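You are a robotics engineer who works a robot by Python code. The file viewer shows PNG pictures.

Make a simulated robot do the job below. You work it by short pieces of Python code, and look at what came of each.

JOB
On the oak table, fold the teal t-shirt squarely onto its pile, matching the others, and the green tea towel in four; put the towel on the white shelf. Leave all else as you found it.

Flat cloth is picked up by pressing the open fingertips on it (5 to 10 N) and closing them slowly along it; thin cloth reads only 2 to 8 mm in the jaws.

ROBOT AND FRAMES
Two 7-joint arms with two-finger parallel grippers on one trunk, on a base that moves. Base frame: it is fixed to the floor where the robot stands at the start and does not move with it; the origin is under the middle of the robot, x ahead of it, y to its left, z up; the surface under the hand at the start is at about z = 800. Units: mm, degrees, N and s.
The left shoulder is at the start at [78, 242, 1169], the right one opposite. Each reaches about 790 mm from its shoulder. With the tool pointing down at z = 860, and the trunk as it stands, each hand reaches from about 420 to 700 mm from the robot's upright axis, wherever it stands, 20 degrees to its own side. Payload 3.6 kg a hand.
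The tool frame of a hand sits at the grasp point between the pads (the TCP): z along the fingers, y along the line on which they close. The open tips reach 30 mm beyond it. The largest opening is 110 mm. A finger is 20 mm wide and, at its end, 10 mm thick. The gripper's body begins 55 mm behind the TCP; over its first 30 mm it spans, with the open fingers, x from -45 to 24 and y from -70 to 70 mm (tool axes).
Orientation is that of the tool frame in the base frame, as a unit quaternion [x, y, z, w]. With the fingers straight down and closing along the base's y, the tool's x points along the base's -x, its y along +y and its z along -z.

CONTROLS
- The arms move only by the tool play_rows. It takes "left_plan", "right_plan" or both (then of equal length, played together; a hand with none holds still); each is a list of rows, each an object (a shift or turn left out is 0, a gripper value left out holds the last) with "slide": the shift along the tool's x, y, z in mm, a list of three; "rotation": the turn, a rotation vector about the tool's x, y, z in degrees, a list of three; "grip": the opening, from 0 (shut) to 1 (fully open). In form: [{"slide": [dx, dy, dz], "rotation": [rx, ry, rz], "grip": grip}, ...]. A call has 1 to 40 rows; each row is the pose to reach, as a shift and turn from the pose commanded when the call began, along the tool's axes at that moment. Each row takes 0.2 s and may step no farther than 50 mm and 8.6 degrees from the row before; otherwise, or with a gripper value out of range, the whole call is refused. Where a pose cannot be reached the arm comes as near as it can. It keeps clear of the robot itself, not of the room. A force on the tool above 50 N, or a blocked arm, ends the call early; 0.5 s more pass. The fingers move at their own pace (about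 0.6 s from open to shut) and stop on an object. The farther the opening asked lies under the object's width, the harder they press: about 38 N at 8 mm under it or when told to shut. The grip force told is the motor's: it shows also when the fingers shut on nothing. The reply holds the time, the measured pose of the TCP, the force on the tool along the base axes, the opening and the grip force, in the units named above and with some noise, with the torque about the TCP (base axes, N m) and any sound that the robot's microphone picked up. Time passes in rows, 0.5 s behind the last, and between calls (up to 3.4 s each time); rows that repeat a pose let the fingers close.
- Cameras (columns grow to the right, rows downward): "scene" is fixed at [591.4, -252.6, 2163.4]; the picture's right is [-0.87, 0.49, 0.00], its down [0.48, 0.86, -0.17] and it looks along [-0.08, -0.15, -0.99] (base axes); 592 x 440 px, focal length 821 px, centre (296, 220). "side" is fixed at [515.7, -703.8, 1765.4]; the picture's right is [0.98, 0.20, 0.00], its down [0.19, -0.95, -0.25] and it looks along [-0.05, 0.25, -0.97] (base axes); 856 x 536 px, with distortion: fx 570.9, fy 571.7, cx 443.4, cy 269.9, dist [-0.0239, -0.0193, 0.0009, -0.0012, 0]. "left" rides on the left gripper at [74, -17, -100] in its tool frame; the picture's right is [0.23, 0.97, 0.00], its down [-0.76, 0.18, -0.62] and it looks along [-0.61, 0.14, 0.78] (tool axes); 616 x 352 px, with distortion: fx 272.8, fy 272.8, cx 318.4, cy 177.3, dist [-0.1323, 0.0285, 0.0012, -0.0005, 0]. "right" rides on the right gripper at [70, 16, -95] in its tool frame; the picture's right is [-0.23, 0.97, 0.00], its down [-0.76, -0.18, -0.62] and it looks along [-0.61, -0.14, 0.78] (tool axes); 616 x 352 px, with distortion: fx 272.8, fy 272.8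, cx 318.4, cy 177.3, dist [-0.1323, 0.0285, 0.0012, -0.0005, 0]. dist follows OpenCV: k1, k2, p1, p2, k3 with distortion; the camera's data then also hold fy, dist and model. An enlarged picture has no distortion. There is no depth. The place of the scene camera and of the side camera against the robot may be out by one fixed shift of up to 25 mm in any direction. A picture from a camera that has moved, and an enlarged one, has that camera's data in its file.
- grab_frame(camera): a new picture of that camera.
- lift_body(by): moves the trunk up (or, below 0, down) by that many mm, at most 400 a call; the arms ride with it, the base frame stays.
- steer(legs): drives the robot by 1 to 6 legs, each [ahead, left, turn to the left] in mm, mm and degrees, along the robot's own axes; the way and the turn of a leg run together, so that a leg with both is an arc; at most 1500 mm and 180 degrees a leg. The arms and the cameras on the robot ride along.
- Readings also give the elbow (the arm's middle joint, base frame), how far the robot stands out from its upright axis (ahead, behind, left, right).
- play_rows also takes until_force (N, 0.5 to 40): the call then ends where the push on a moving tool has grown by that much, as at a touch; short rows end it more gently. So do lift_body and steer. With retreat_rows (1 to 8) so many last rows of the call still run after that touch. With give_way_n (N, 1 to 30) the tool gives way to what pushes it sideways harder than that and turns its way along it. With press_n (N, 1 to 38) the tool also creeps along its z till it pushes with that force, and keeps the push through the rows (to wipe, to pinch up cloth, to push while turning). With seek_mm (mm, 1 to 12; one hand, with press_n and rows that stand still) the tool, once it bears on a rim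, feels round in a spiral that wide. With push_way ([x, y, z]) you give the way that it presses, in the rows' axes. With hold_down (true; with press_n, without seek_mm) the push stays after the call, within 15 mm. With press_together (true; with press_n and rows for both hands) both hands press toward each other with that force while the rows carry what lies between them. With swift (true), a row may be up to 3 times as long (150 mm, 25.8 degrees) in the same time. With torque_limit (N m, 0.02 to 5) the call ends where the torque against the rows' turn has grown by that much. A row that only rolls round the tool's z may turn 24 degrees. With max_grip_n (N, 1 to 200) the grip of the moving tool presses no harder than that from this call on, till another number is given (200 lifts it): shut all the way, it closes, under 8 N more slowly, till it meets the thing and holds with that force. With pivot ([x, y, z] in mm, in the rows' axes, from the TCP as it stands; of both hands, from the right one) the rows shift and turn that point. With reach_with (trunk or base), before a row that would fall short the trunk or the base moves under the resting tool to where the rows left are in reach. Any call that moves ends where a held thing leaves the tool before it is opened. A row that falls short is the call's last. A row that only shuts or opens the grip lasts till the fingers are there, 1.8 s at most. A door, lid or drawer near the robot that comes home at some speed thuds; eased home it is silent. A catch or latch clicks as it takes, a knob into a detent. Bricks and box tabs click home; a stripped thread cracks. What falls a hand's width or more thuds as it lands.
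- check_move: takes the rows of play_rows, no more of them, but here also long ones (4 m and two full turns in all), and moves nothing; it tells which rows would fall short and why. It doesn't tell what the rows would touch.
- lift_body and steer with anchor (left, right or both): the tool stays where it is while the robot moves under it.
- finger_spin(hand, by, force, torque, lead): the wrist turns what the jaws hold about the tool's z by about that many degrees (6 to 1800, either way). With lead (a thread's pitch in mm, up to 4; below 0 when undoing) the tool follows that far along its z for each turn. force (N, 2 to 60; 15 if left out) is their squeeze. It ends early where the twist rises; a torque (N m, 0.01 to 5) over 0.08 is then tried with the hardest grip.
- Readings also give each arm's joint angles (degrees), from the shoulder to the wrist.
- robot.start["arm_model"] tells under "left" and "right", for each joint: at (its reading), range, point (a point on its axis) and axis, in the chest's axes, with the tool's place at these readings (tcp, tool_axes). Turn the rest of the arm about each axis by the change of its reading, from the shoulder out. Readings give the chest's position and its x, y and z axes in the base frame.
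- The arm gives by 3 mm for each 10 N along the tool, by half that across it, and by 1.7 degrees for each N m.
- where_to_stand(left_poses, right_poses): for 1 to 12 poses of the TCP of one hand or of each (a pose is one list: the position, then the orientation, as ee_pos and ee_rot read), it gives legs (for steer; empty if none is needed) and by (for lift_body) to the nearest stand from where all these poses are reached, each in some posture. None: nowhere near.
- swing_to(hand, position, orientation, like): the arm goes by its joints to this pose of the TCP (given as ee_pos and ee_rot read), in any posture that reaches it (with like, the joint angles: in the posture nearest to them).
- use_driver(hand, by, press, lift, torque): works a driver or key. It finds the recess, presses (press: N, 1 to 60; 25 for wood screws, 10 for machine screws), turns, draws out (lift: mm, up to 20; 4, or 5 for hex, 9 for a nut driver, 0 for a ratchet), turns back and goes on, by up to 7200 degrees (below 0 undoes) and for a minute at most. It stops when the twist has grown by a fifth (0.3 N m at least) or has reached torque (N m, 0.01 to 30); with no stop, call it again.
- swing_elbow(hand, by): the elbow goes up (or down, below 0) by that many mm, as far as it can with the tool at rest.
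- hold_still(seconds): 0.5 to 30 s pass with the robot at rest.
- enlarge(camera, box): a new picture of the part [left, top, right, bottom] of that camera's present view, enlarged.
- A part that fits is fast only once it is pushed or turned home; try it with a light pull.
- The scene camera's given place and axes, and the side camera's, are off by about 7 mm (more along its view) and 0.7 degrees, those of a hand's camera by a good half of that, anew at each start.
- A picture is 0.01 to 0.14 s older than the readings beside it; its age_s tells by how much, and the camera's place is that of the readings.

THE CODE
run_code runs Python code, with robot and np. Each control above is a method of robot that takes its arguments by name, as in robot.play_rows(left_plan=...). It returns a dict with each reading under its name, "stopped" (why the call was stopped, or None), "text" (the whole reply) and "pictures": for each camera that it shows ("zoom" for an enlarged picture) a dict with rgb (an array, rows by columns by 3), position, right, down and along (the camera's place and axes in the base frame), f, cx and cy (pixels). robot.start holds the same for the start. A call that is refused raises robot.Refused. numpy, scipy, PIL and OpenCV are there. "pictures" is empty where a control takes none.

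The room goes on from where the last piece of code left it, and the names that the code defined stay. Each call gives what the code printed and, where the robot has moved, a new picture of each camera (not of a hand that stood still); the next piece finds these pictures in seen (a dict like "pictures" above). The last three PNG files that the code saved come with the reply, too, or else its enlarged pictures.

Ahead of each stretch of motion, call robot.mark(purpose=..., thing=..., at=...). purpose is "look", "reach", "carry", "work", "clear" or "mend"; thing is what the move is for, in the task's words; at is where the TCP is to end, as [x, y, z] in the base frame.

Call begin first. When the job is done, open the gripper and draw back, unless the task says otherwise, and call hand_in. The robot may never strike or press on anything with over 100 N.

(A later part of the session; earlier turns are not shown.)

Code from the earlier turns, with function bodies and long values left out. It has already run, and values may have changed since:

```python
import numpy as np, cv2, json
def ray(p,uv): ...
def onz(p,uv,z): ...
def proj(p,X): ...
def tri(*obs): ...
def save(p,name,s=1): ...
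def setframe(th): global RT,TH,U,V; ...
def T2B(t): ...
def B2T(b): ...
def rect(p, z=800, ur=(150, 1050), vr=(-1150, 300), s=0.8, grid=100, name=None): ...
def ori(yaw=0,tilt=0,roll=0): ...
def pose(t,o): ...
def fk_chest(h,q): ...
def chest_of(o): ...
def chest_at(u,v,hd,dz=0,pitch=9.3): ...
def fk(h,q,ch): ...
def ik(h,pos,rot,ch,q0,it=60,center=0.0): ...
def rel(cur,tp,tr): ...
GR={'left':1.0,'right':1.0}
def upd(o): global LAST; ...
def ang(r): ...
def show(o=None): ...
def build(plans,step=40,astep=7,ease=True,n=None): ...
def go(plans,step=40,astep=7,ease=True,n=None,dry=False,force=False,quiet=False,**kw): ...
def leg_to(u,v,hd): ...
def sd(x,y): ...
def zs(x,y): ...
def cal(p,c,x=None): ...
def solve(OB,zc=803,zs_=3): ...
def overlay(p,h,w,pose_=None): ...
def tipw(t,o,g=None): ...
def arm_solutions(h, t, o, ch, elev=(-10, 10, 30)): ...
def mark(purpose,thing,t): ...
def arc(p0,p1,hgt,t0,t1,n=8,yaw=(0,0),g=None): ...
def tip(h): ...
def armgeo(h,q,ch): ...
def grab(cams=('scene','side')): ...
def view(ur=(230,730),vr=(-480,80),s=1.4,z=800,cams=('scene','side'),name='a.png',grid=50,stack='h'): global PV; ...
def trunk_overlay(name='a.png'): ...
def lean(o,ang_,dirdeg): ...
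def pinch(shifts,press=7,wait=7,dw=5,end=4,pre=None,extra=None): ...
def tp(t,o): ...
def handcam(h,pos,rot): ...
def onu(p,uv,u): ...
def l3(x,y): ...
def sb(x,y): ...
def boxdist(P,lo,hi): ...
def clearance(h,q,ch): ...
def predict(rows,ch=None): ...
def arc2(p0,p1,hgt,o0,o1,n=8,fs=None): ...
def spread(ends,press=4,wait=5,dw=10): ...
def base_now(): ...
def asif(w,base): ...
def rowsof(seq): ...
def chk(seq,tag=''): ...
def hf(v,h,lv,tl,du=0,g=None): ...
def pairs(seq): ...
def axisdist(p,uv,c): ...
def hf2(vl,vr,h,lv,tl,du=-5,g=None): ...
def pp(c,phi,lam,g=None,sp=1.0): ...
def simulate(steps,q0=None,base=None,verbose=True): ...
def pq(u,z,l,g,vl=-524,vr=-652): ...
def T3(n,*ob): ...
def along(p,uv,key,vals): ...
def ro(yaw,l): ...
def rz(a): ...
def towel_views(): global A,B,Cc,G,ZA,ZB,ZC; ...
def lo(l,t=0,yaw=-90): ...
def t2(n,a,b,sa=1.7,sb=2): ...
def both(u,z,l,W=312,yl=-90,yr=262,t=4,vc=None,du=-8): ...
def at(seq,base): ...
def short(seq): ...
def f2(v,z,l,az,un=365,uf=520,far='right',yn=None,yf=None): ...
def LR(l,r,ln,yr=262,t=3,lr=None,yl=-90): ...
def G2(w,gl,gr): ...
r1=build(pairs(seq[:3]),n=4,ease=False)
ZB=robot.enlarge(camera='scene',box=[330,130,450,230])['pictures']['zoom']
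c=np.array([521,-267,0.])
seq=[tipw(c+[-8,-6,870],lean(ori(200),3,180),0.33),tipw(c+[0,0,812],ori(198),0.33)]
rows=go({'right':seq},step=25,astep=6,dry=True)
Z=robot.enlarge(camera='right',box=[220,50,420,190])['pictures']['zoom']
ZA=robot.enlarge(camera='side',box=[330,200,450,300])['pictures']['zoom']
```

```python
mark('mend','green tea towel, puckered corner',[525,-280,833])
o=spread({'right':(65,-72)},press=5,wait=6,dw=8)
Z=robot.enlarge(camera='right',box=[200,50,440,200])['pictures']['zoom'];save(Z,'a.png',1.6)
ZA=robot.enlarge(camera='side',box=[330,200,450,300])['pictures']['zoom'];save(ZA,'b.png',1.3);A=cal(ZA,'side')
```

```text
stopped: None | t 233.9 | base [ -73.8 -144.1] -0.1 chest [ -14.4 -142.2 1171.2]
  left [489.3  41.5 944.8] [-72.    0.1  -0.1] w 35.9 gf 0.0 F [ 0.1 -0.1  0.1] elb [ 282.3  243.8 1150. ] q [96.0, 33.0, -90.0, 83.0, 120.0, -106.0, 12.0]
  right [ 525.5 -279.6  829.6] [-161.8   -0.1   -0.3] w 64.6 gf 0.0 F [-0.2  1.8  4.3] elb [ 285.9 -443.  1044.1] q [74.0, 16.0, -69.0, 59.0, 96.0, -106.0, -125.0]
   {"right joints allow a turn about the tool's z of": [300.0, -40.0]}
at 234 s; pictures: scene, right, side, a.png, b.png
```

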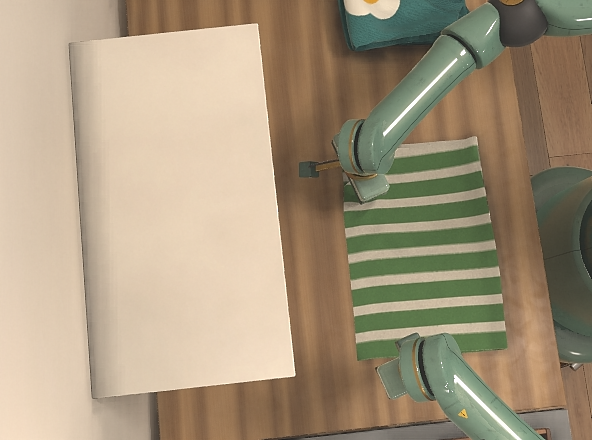

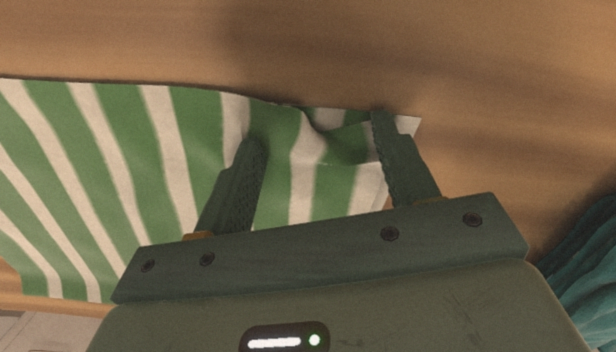

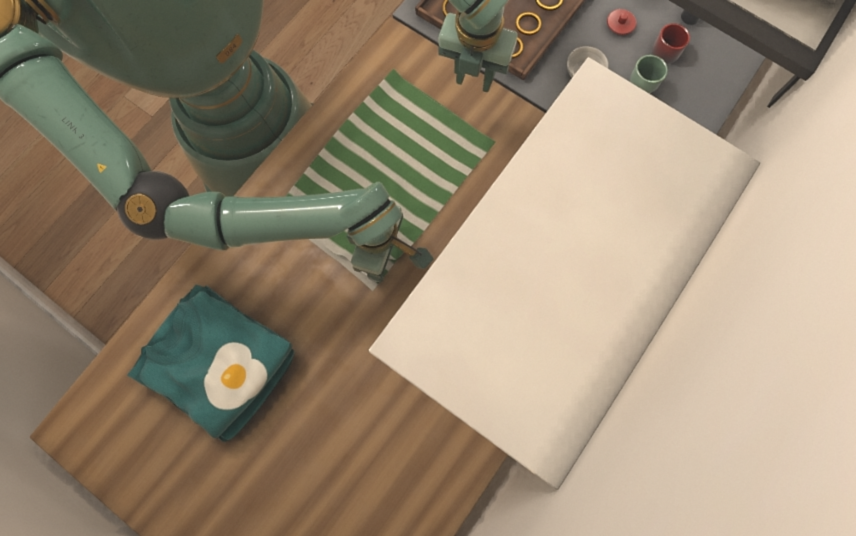

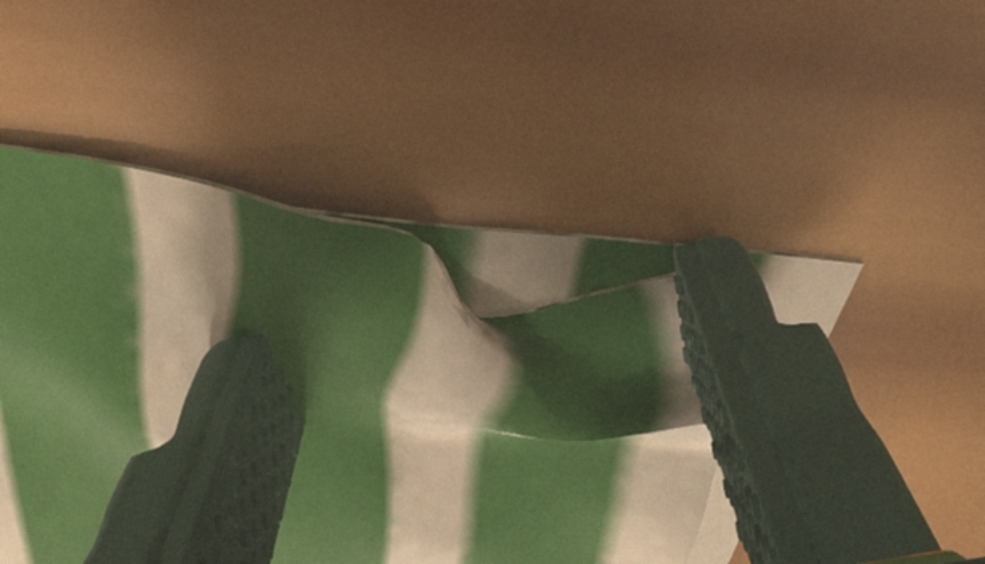

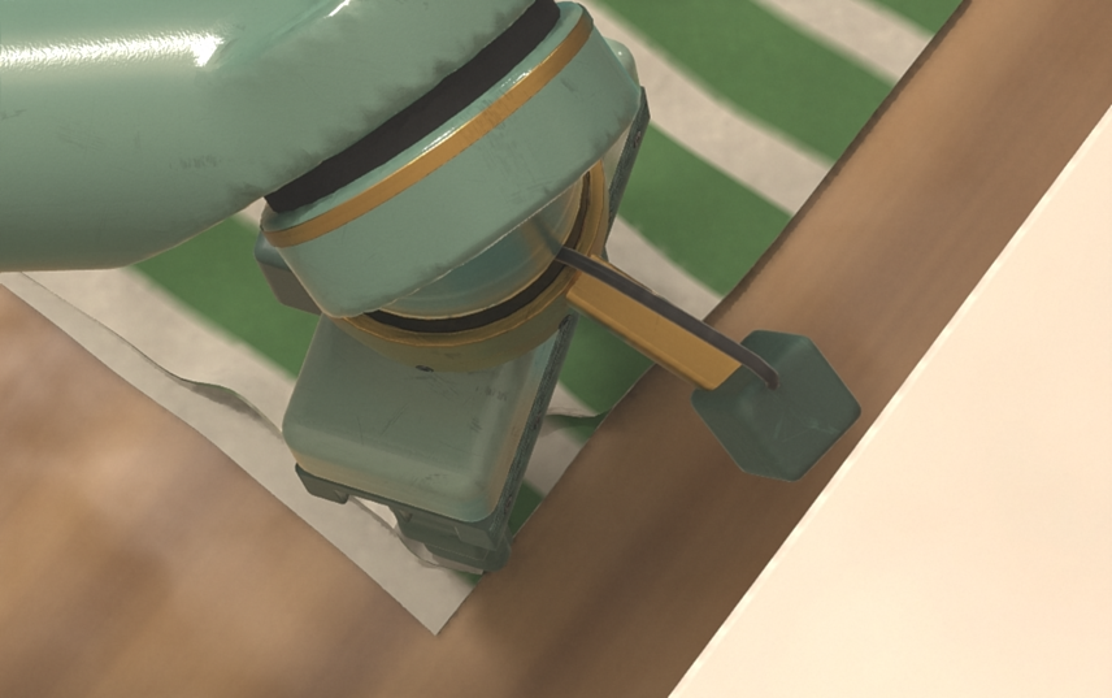

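```python
t=tip('right')
seq=[tipw(t+[0,0,25],ori(197)),tipw([480,-255,880],lean(ori(190),8,180),0.33)]
mark('clear','green tea towel',seq[-1][0])
o=go({'right':seq},step=25,astep=6)
Z=robot.enlarge(camera='right',box=[220,0,440,150])['pictures']['zoom'];save(Z,'a.png',1.8);Cc=cal(Z,'right')
ZA=robot.enlarge(camera='side',box=[330,200,450,300])['pictures']['zoom'];save(ZA,'b.png',1.3);A=cal(ZA,'side')
ZB=robot.enlarge(camera='scene',box=[330,130,450,230])['pictures']['zoom'];save(ZB,'c.png',2);B=cal(ZB,'scene')
```

```text
stopped: None | t 235.7 | base [ -73.9 -144.1] -0.2 chest [ -14.  -142.4 1171.2]
  left [489.6  41.3 944.8] [-72.    0.1  -0.1] w 35.9 gf 0.1 F [ 0.1 -0.1  0.1] elb [ 282.3  243.8 1150. ] q [96.0, 33.0, -90.0, 83.0, 120.0, -106.0, 12.0]
  right [ 475.8 -255.3  906.9] [-170.2   -7.9    1.7] w 35.9 gf 0.1 F [ 0.4  0.1 -0.1] elb [ 281.6 -489.8 1068.1] q [78.0, 25.0, -72.0, 90.0, 101.0, -115.0, -92.0]
   {"right joints allow a turn about the tool's z of": [270.0, -80.0]}
at 236 s; pictures: scene, right, side, a.png, b.png, c.png
```

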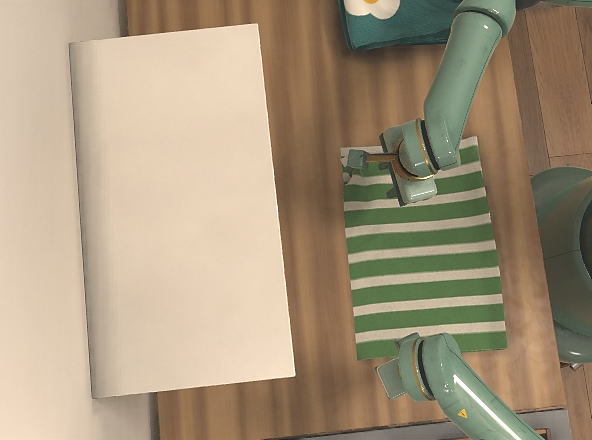

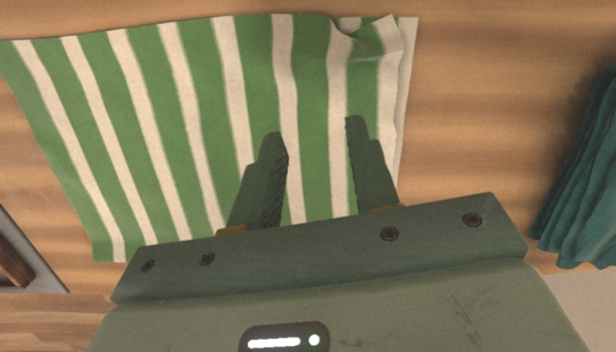

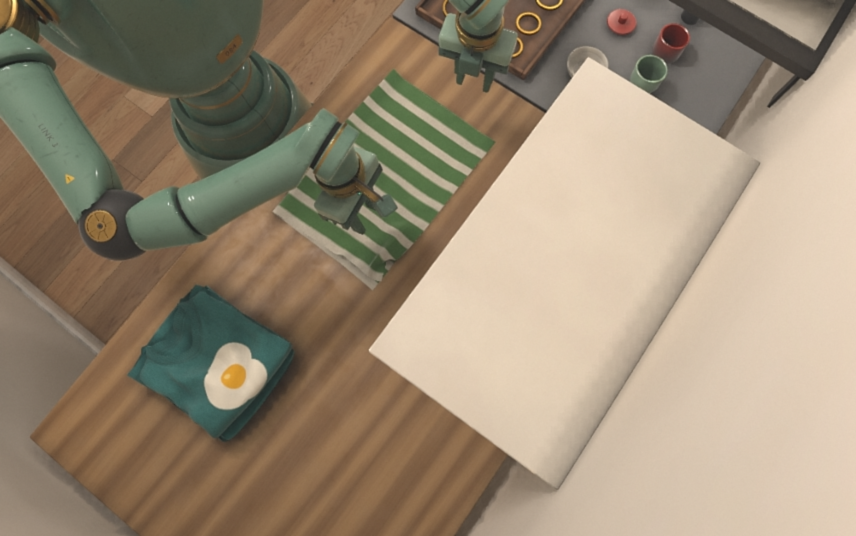

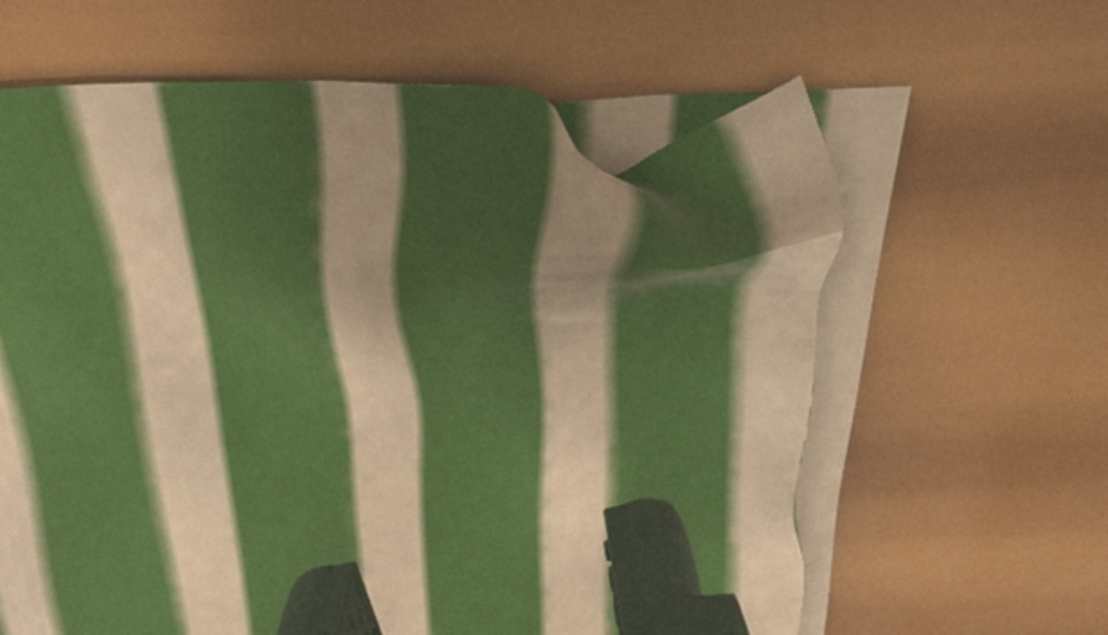

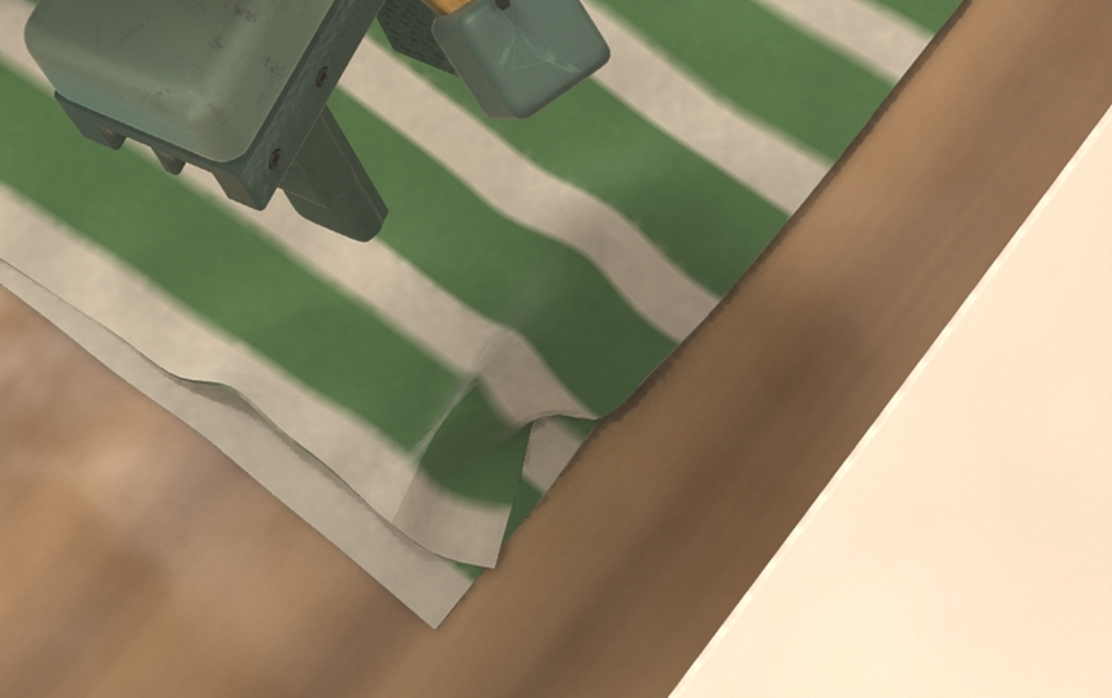

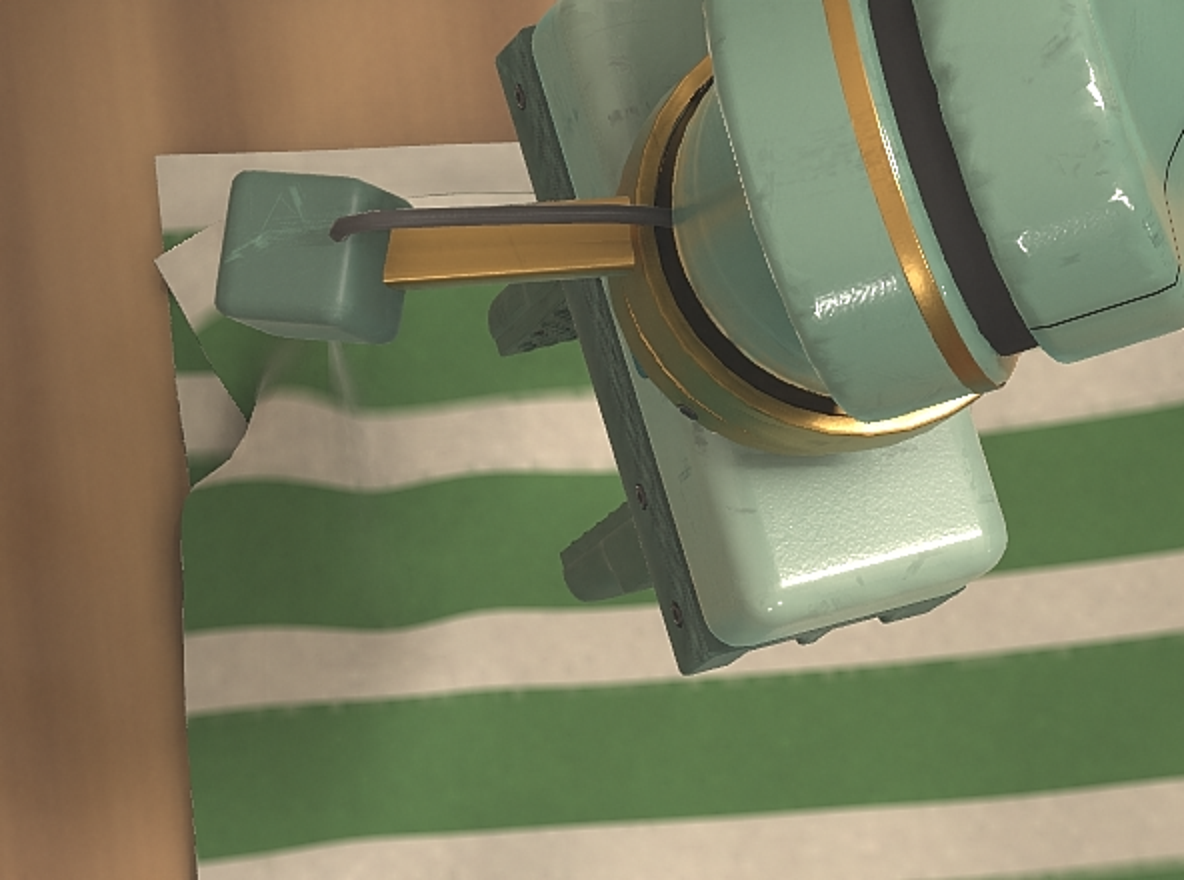

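```python
view(ur=(280,590),vr=(-360,70),s=2,z=801)
def PP(c,az,z,l=0,laz=180,sp=180,g=None):
    "two hands on a line through c; az: direction from the left hand to the right one"
    d=np.array([np.cos(np.radians(az)),np.sin(np.radians(az)),0])*sp/2;c=np.array([c[0],c[1],z],float)
    return (tipw(c-d,lean(ori(az),l,laz),g),tipw(c+d,lean(ori(180+az),l,laz),g))
c0=(433,-147)
path=[PP(c0,0,860),PP(c0,0,801),PP(c0,0,900),PP(c0,-10,975),PP((460,-147),-45,990,10),PP((520,-147),-90,985,25),PP((450,-147),-90,900,32),PP((370,-147),-90,815,40)]
print(short(path))
simulate([('move',[p]) for p in path]);
```

```text
OK
  move left {'shelf': 142, 'table': 140, 'wall': 359} err 0 tcp [ 343. -147.  890.] elb [ 316.  128. 1165.] [100, 11, -107, 101, 113, -87, 116]
  move right {'shelf': 94, 'table': 140, 'wall': 287} err 0.2 tcp [ 523. -147.  890.] elb [ 301. -333. 1088.] [83, -5, -72, 44, 100, -111, -99]
  move left {'shelf': 276, 'table': 81, 'wall': 492} err 0 tcp [ 343. -147.  831.] elb [ 314.  122. 1123.] [93, 10, -110, 97, 105, -83, 114]
  move right {'shelf': 105, 'table': 81, 'wall': 287} err 0.1 tcp [ 523. -147.  831.] elb [ 291. -313. 1067.] [78, -8, -73, 34, 93, -100, -108]
  move left {'shelf': 255, 'table': 114, 'wall': 492} err 0 tcp [ 343. -147.  930.] elb [ 315.  132. 1192.] [105, 12, -105, 103, 119, -90, 117]
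  move right {'shelf': 77, 'table': 114, 'wall': 287} err 0.1 tcp [ 523. -147.  930.] elb [ 306. -338. 1105.] [86, -4, -70, 47, 105, -117, -94]
  move left {'shelf': 242, 'table': 218, 'wall': 491} err 0 tcp [ 344. -131. 1005.] elb [ 306.  153. 1236.] [113, 16, -100, 105, 131, -97, 107]
  move right {'shelf': 43, 'table': 217, 'wall': 289} err 0 tcp [ 522. -163. 1005.] elb [ 314. -358. 1143.] [93, 0, -69, 52, 117, -128, -76]
  move left {'shelf': 203, 'table': 257, 'wall': 452} err 0 tcp [ 391.  -83. 1020.] elb [ 298.  200. 1213.] [108, 25, -93, 108, 121, -105, 72]
  move right {'shelf': 53, 'table': 256, 'wall': 303} err 0 tcp [ 518. -211. 1020.] elb [ 312. -435. 1148.] [94, 14, -74, 74, 113, -120, -37]
  move left {'shelf': 114, 'table': 230, 'wall': 363} err 0 tcp [ 507.  -57. 1012.] elb [ 300.  202. 1156.] [96, 25, -83, 95, 97, -105, 12]
  move right {'shelf': 93, 'table': 230, 'wall': 318} err 0 tcp [ 507. -237. 1012.] elb [ 297. -492. 1141.] [93, 25, -78, 95, 97, -109, 12]
  move left {'shelf': 148, 'table': 133, 'wall': 390} err 0 tcp [434. -57. 925.] elb [ 283.  227. 1105.] [87, 30, -91, 115, 77, -104, 30]
  move right {'shelf': 148, 'table': 133, 'wall': 290} err 0 tcp [ 434. -237.  925.] elb [ 274. -520. 1087.] [82, 31, -86, 115, 77, -107, 28]
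  move left {'shelf': 252, 'table': 34, 'wall': 470} err 0 tcp [351. -57. 838.] elb [ 258.  226. 1036.] [73, 30, -104, 125, 53, -111, 49]
  move right {'shelf': 252, 'table': 34, 'wall': 285} err 0 tcp [ 351. -237.  838.] elb [ 242. -524. 1020.] [68, 31, -99, 125, 51, -112, 45]
at 236 s; pictures: scene, side, a.png
```

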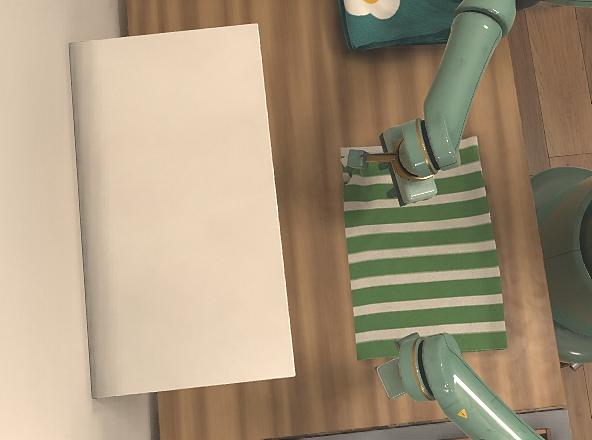

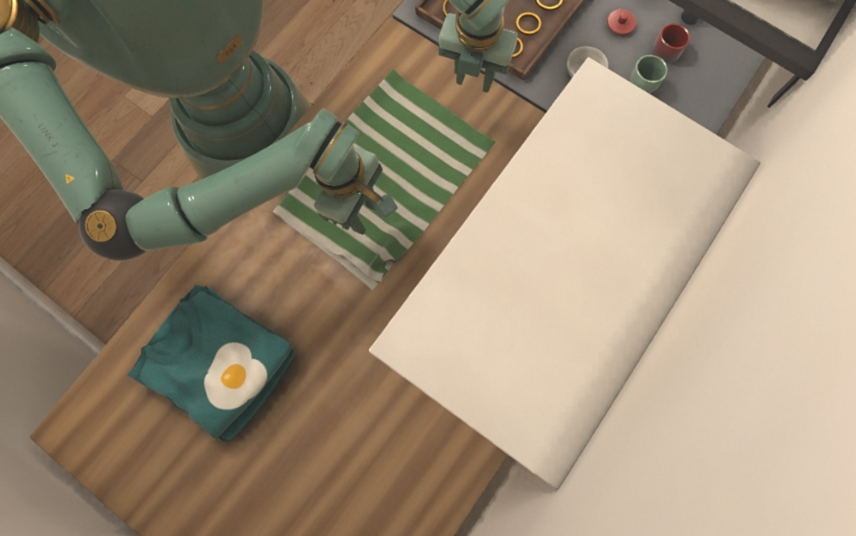

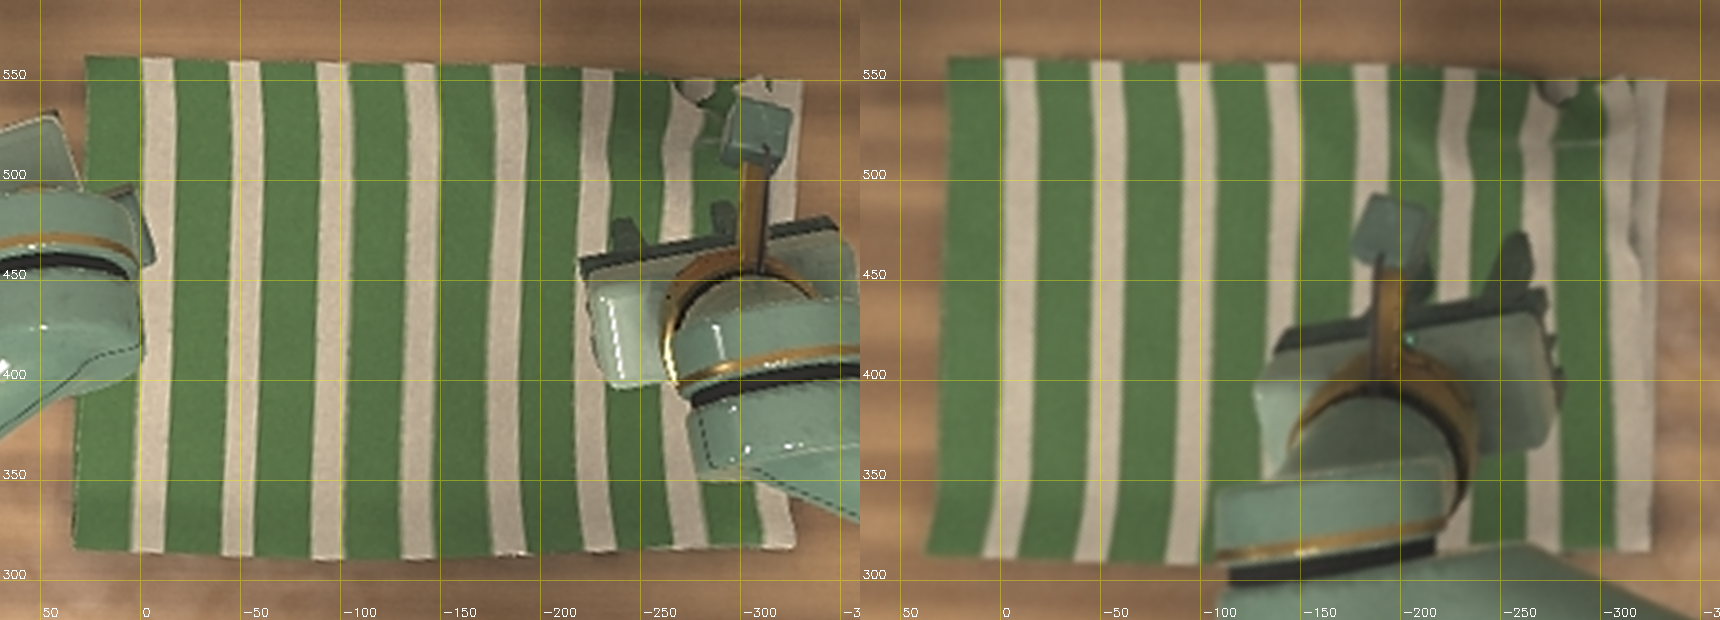

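```python
g=0.44
seq=[(tipw((390,-50,890),ori(-35),g),tipw((512,-200,865),lean(ori(184),3,180),g)),
     (tipw((342,-138,845),ori(-4),g),tipw((523,-158,838),ori(180),g)),
     (tipw((339,-147,816),ori(-1),g),tipw((524,-152,812),ori(179),g))]
rows=go(pairs(seq),step=35,astep=7,dry=True);predict(rows)
mark('reach','green tea towel, middle line',seq[-1][1][0])
o=go(pairs(seq),step=35,astep=7)
G=grab(('left','right'))
ims=[rect(cal(G[c],c),z=802,ur=ur,vr=(-230,-70),s=4,grid=20) for c,ur in (('left',(290,400)),('right',(470,580)))]
save(np.hstack(ims),'a.png')
```

```text
check: 12 rows; every row is in reach
left min clearance (mm,row) {'shelf': (130, 1), 'table': (96, 12), 'wall': (348, 1)} end elbow [ 315.5  125.3 1131.3] q [94.0, 10.0, -109.0, 99.0, 106.0, -85.0, 115.0] err 0.2
right min clearance (mm,row) {'shelf': (101, 10), 'table': (92, 12), 'wall': (287, 12)} end elbow [ 296.1 -327.3 1067.2] q [79.0, -5.0, -73.0, 40.0, 95.0, -103.0, -104.0] err 0.3
stopped: None | t 238.6 | base [ -73.9 -144.1] -0.2 chest [ -14.1 -142.4 1171.2]
  left [ 339.1 -147.7  845.3] [-0.8  0.2  0.2] w 48.8 gf 0.2 F [-0.4  0.1  0. ] elb [ 315.2  123.  1133. ] q [94.0, 10.0, -109.0, 99.0, 106.0, -85.0, 115.0]
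  right [ 524.  -152.4  842.1] [179.3   0.1   0.2] w 48.1 gf 0.0 F [0.1 0.1 0.2] elb [ 295.4 -327.  1067. ] q [78.0, -6.0, -72.0, 40.0, 94.0, -104.0, -104.0]
   {"left joints allow a turn about the tool's z of": [290.0, -60.0], "right joints allow a turn about the tool's z of": [280.0, -60.0]}
at 239 s; pictures: scene, right, left, side, a.png
```

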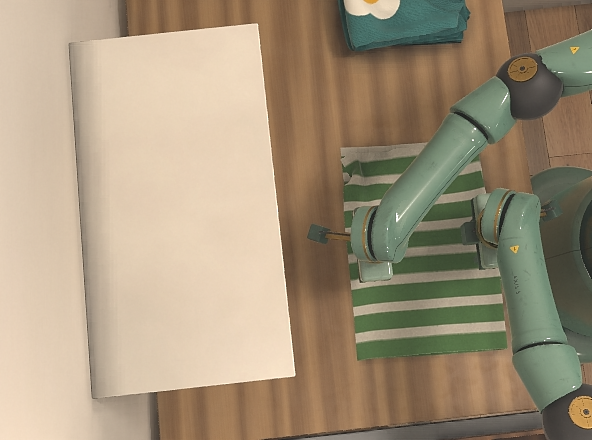

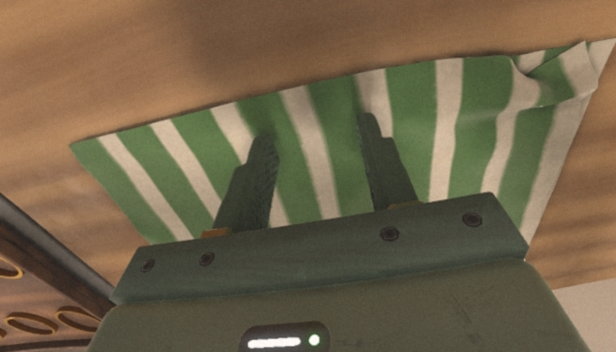

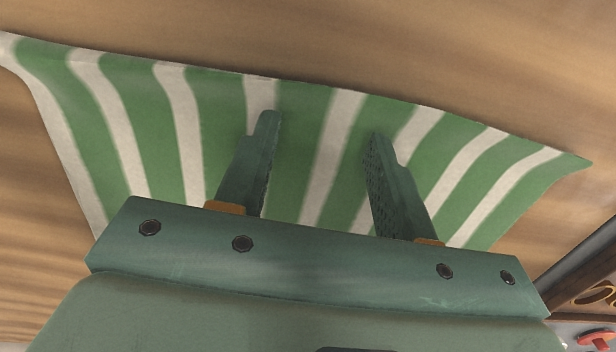

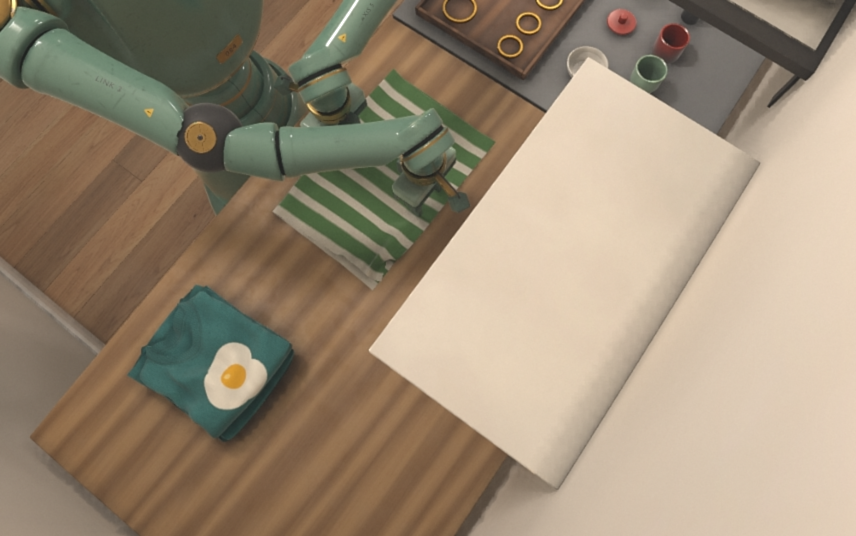

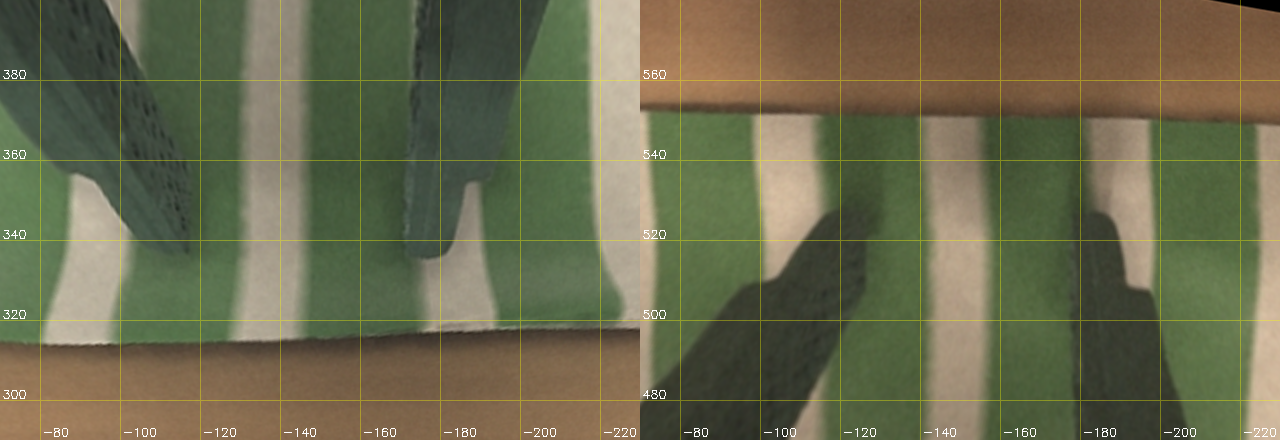

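```python
print(tip('left'),tip('right'),GR)
assert abs(tip('right')[2]-812)<4 and abs(tip('left')[2]-815)<4 and GR['left']>0.4
mark('reach','green tea towel, pinch the middle line',[524,-157,830])
o=pinch({'left':[0,0,0],'right':[0,0,0]},press=7,wait=6,dw=5,end=4,pre={'left':[339,-149,810],'right':[524,-157,807]})
G=grab(('left','right'))
Z=robot.enlarge(camera='right',box=[190,40,450,220])['pictures']['zoom'];save(Z,'a.png',1.6)
Z=robot.enlarge(camera='left',box=[190,40,450,220])['pictures']['zoom'];save(Z,'b.png',1.6)
```

```text
[ 339.2 -147.7  815.3] [ 523.9 -152.5  812.1] {'left': 0.44, 'right': 0.44}
stopped: None | t 242.7 | base [ -73.8 -144.1] -0.1 chest [ -15.2 -142.2 1171.3]
  left [ 338.4 -148.5  834.3] [-1.   0.2 -0.1] w 1.9 gf 38.6 F [-0.9  0.9  6.1] elb [ 314.5  122.3 1124. ] q [93.0, 9.0, -110.0, 98.0, 104.0, -84.0, 114.0]
  right [ 523.5 -155.4  828.4] [179.2  -0.4  -0.2] w 2.2 gf 38.1 F [-0.4  2.2  6.5] elb [ 293.7 -327.8 1059.9] q [77.0, -5.0, -72.0, 39.0, 92.0, -101.0, -106.0]
   {'left_mean force': [0.07, 0.54, 6.18], 'right_mean force': [-0.12, 0.65, 5.76], "left joints allow a turn about the tool's z of": [290.0, -60.0], "right joints allow a turn about the tool's z of": [280.0, -60.0]}
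at 243 s; pictures: scene, right, left, side, a.png, b.png
```

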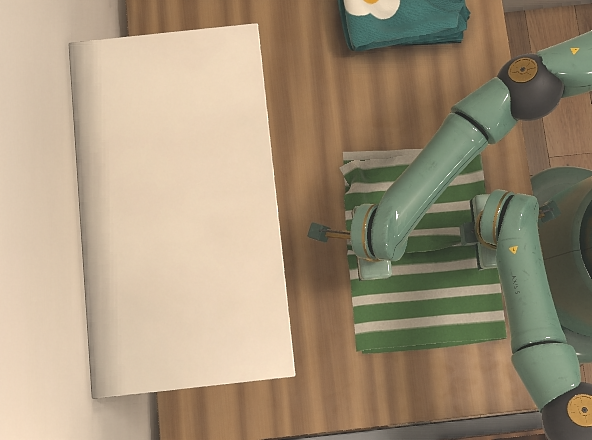

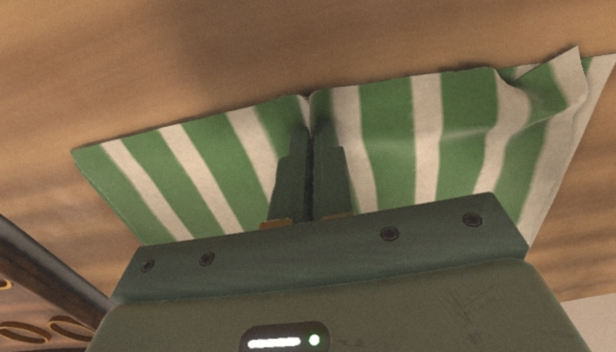

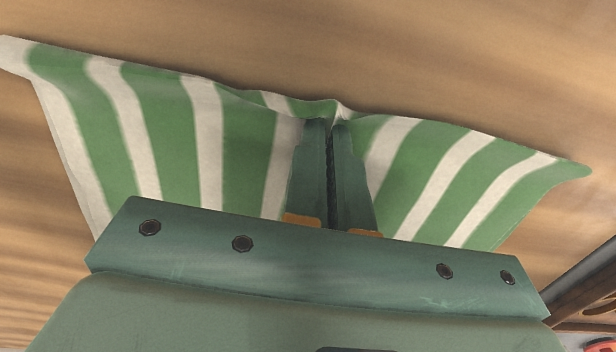

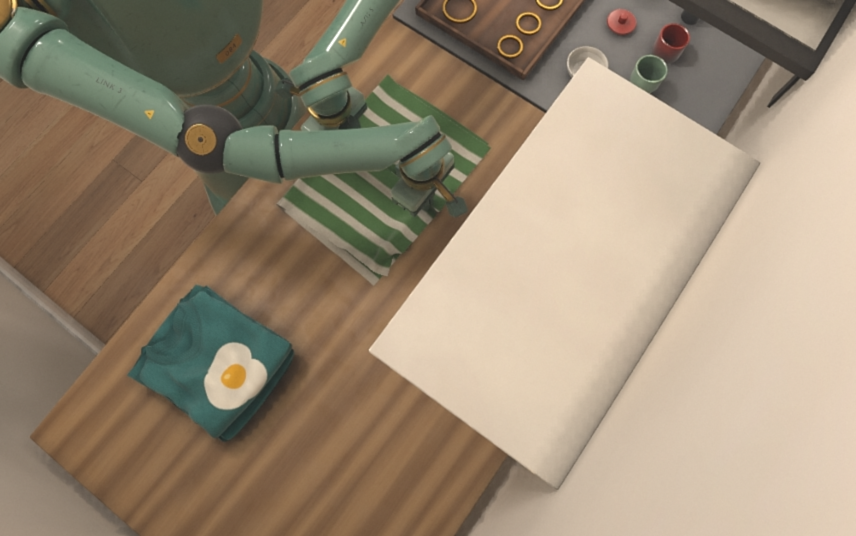

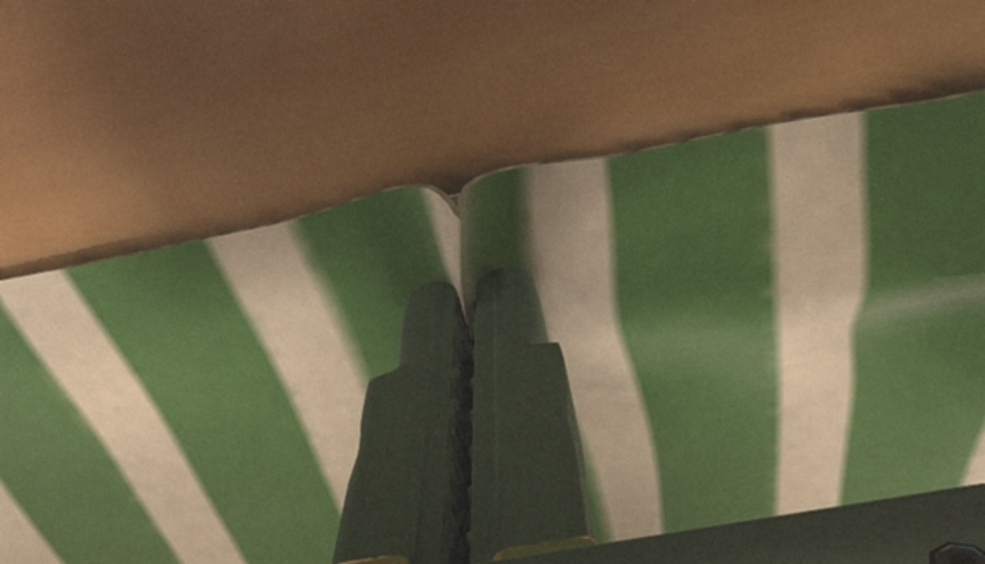

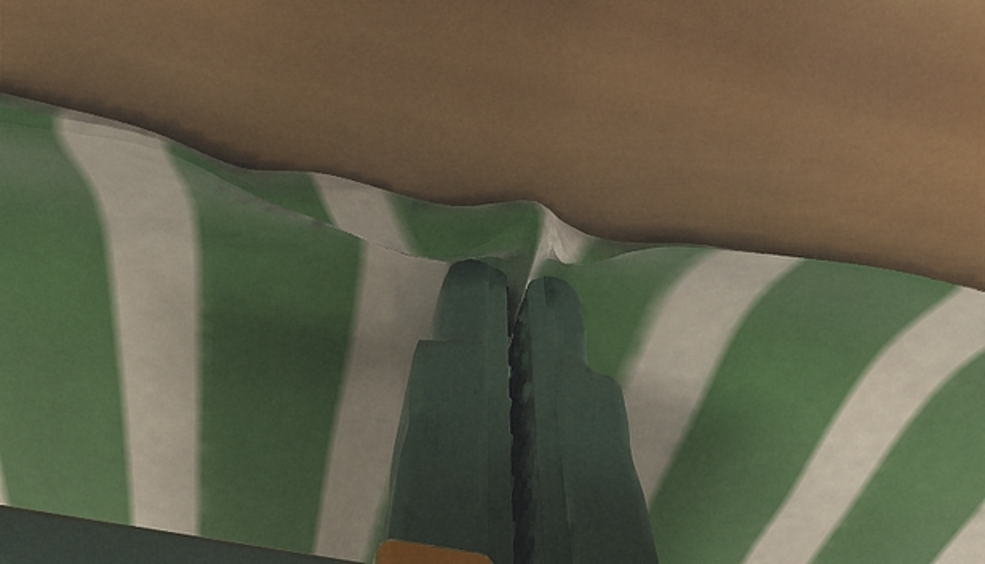

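```python
tl,tr=tip('left'),tip('right')
seq=[(tipw([tl[0],tl[1],884],ori(-1)),tipw([tr[0]+1,tr[1],880],ori(179)))]
mark('work','green tea towel, second fold',seq[-1][1][0])
o=go(pairs(seq),step=20,astep=7)
Z=robot.enlarge(camera='right',box=[130,40,510,260])['pictures']['zoom'];save(Z,'a.png',1.8)
Z=robot.enlarge(camera='left',box=[130,40,510,260])['pictures']['zoom'];save(Z,'b.png',1.8)
Z=robot.enlarge(camera='side',box=[260,60,520,300])['pictures']['zoom'];save(Z,'c.png',1.5)
```

```text
stopped: None | t 244.4 | base [ -73.9 -144.1] -0.2 chest [ -14.2 -142.5 1171.1]
  left [ 339.4 -148.9  911.2] [-1.  -0.2  0.3] w 1.9 gf 37.9 F [ 0.4 -0.1  0.1] elb [ 316.4  127.7 1180. ] q [103.0, 10.0, -106.0, 102.0, 116.0, -89.0, 116.0]
  right [ 525.8 -156.2  906.1] [179.2   0.4   0.4] w 2.1 gf 37.8 F [ 0.1  0.3 -0.2] elb [ 305.5 -342.3 1091. ] q [83.0, -3.0, -69.0, 47.0, 102.0, -116.0, -95.0]
   {"left joints allow a turn about the tool's z of": [320.0, -100.0], "right joints allow a turn about the tool's z of": [270.0, -70.0]}
at 244 s; pictures: scene, right, left, side, a.png, b.png, c.png
```

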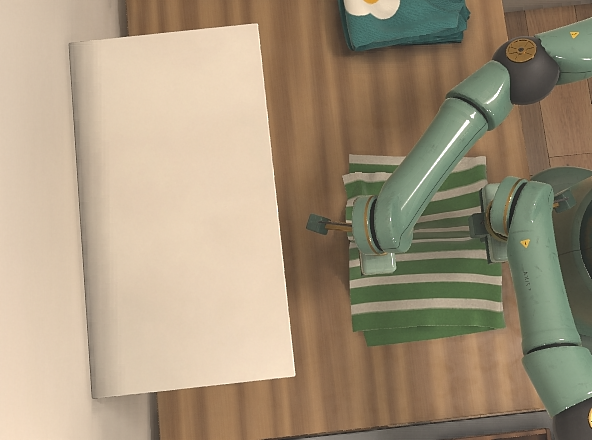

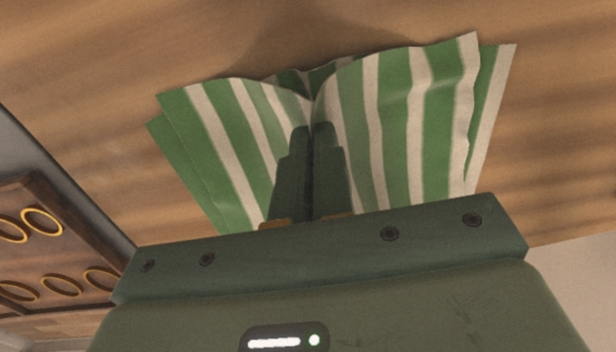

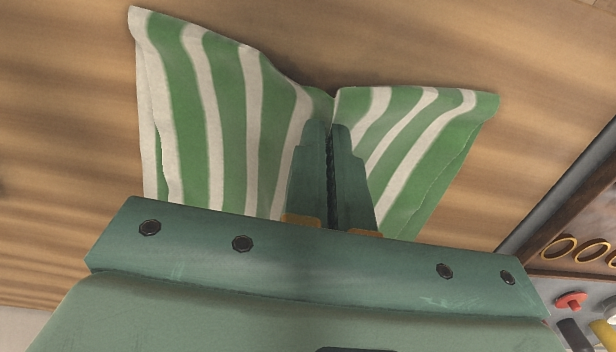

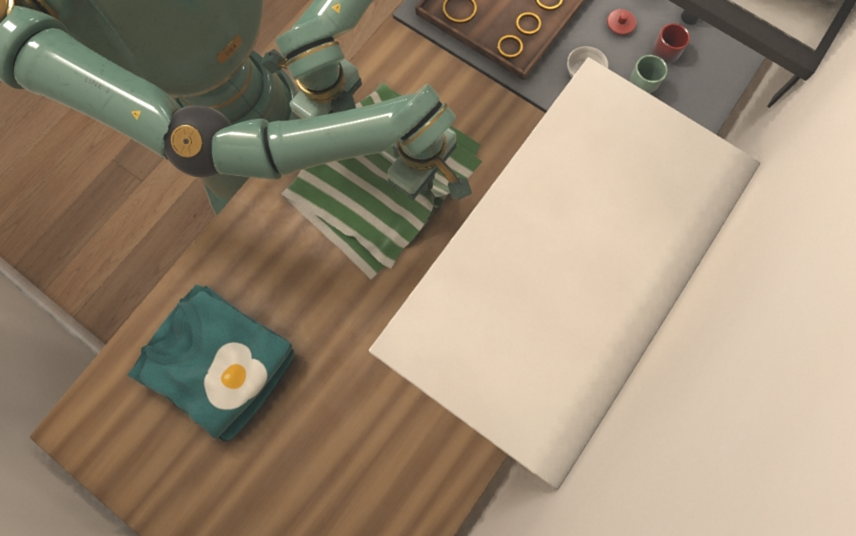

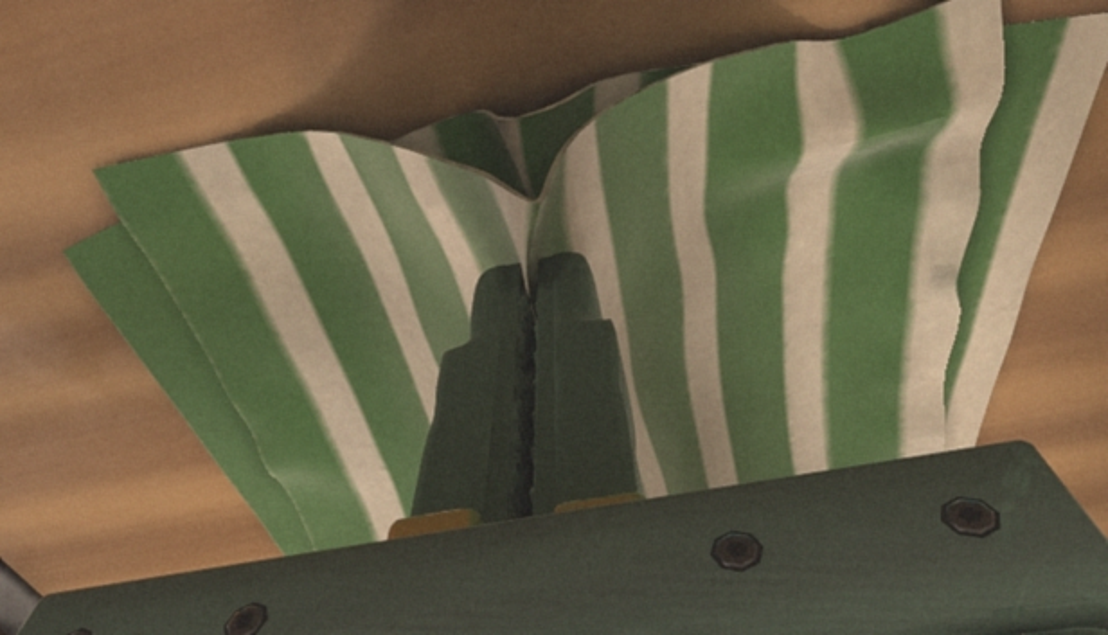

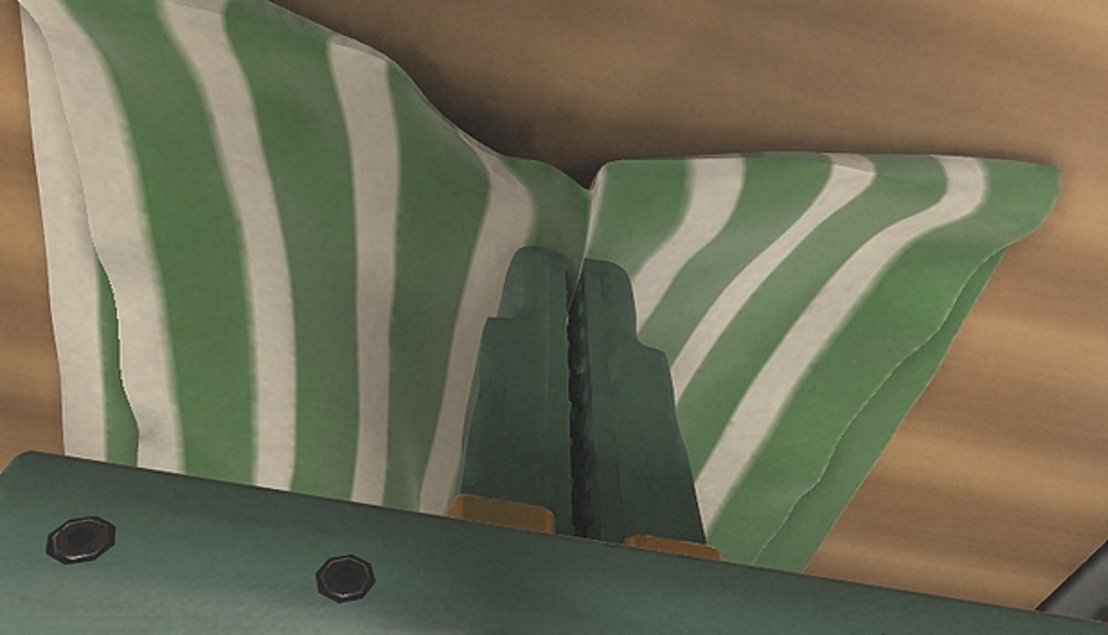

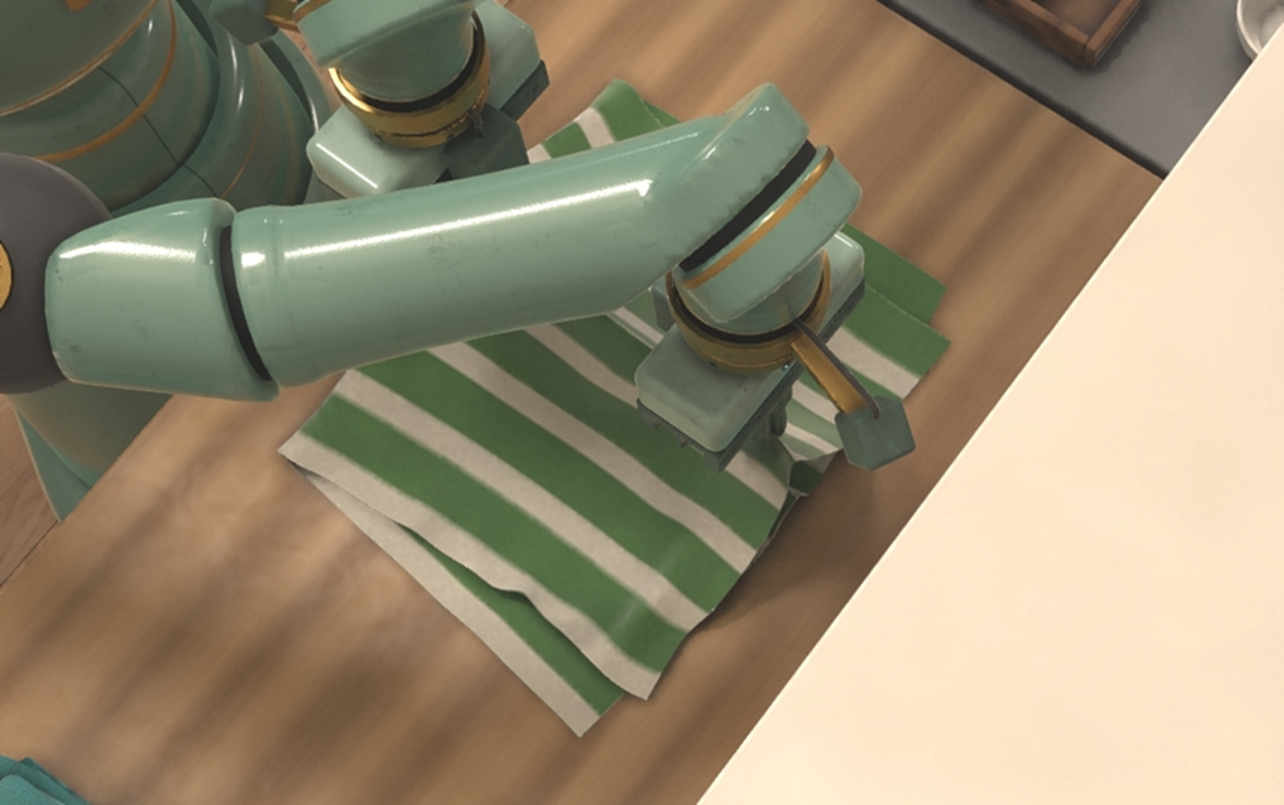

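```python
view(ur=(280,590),vr=(-360,70),s=2,z=801)
G=grab(('left','right'))
ims=[rect(cal(G[c],c),z=802,ur=(280,590),vr=(-360,70),s=2,grid=50) for c in ('left','right')]
save(np.hstack(ims),'b.png')
ZA=robot.enlarge(camera='side',box=[380,160,480,240])['pictures']['zoom'];save(ZA,'c.png',1.3);A=cal(ZA,'side')
```

```text
at 244 s; pictures: a.png, b.png, c.png
```

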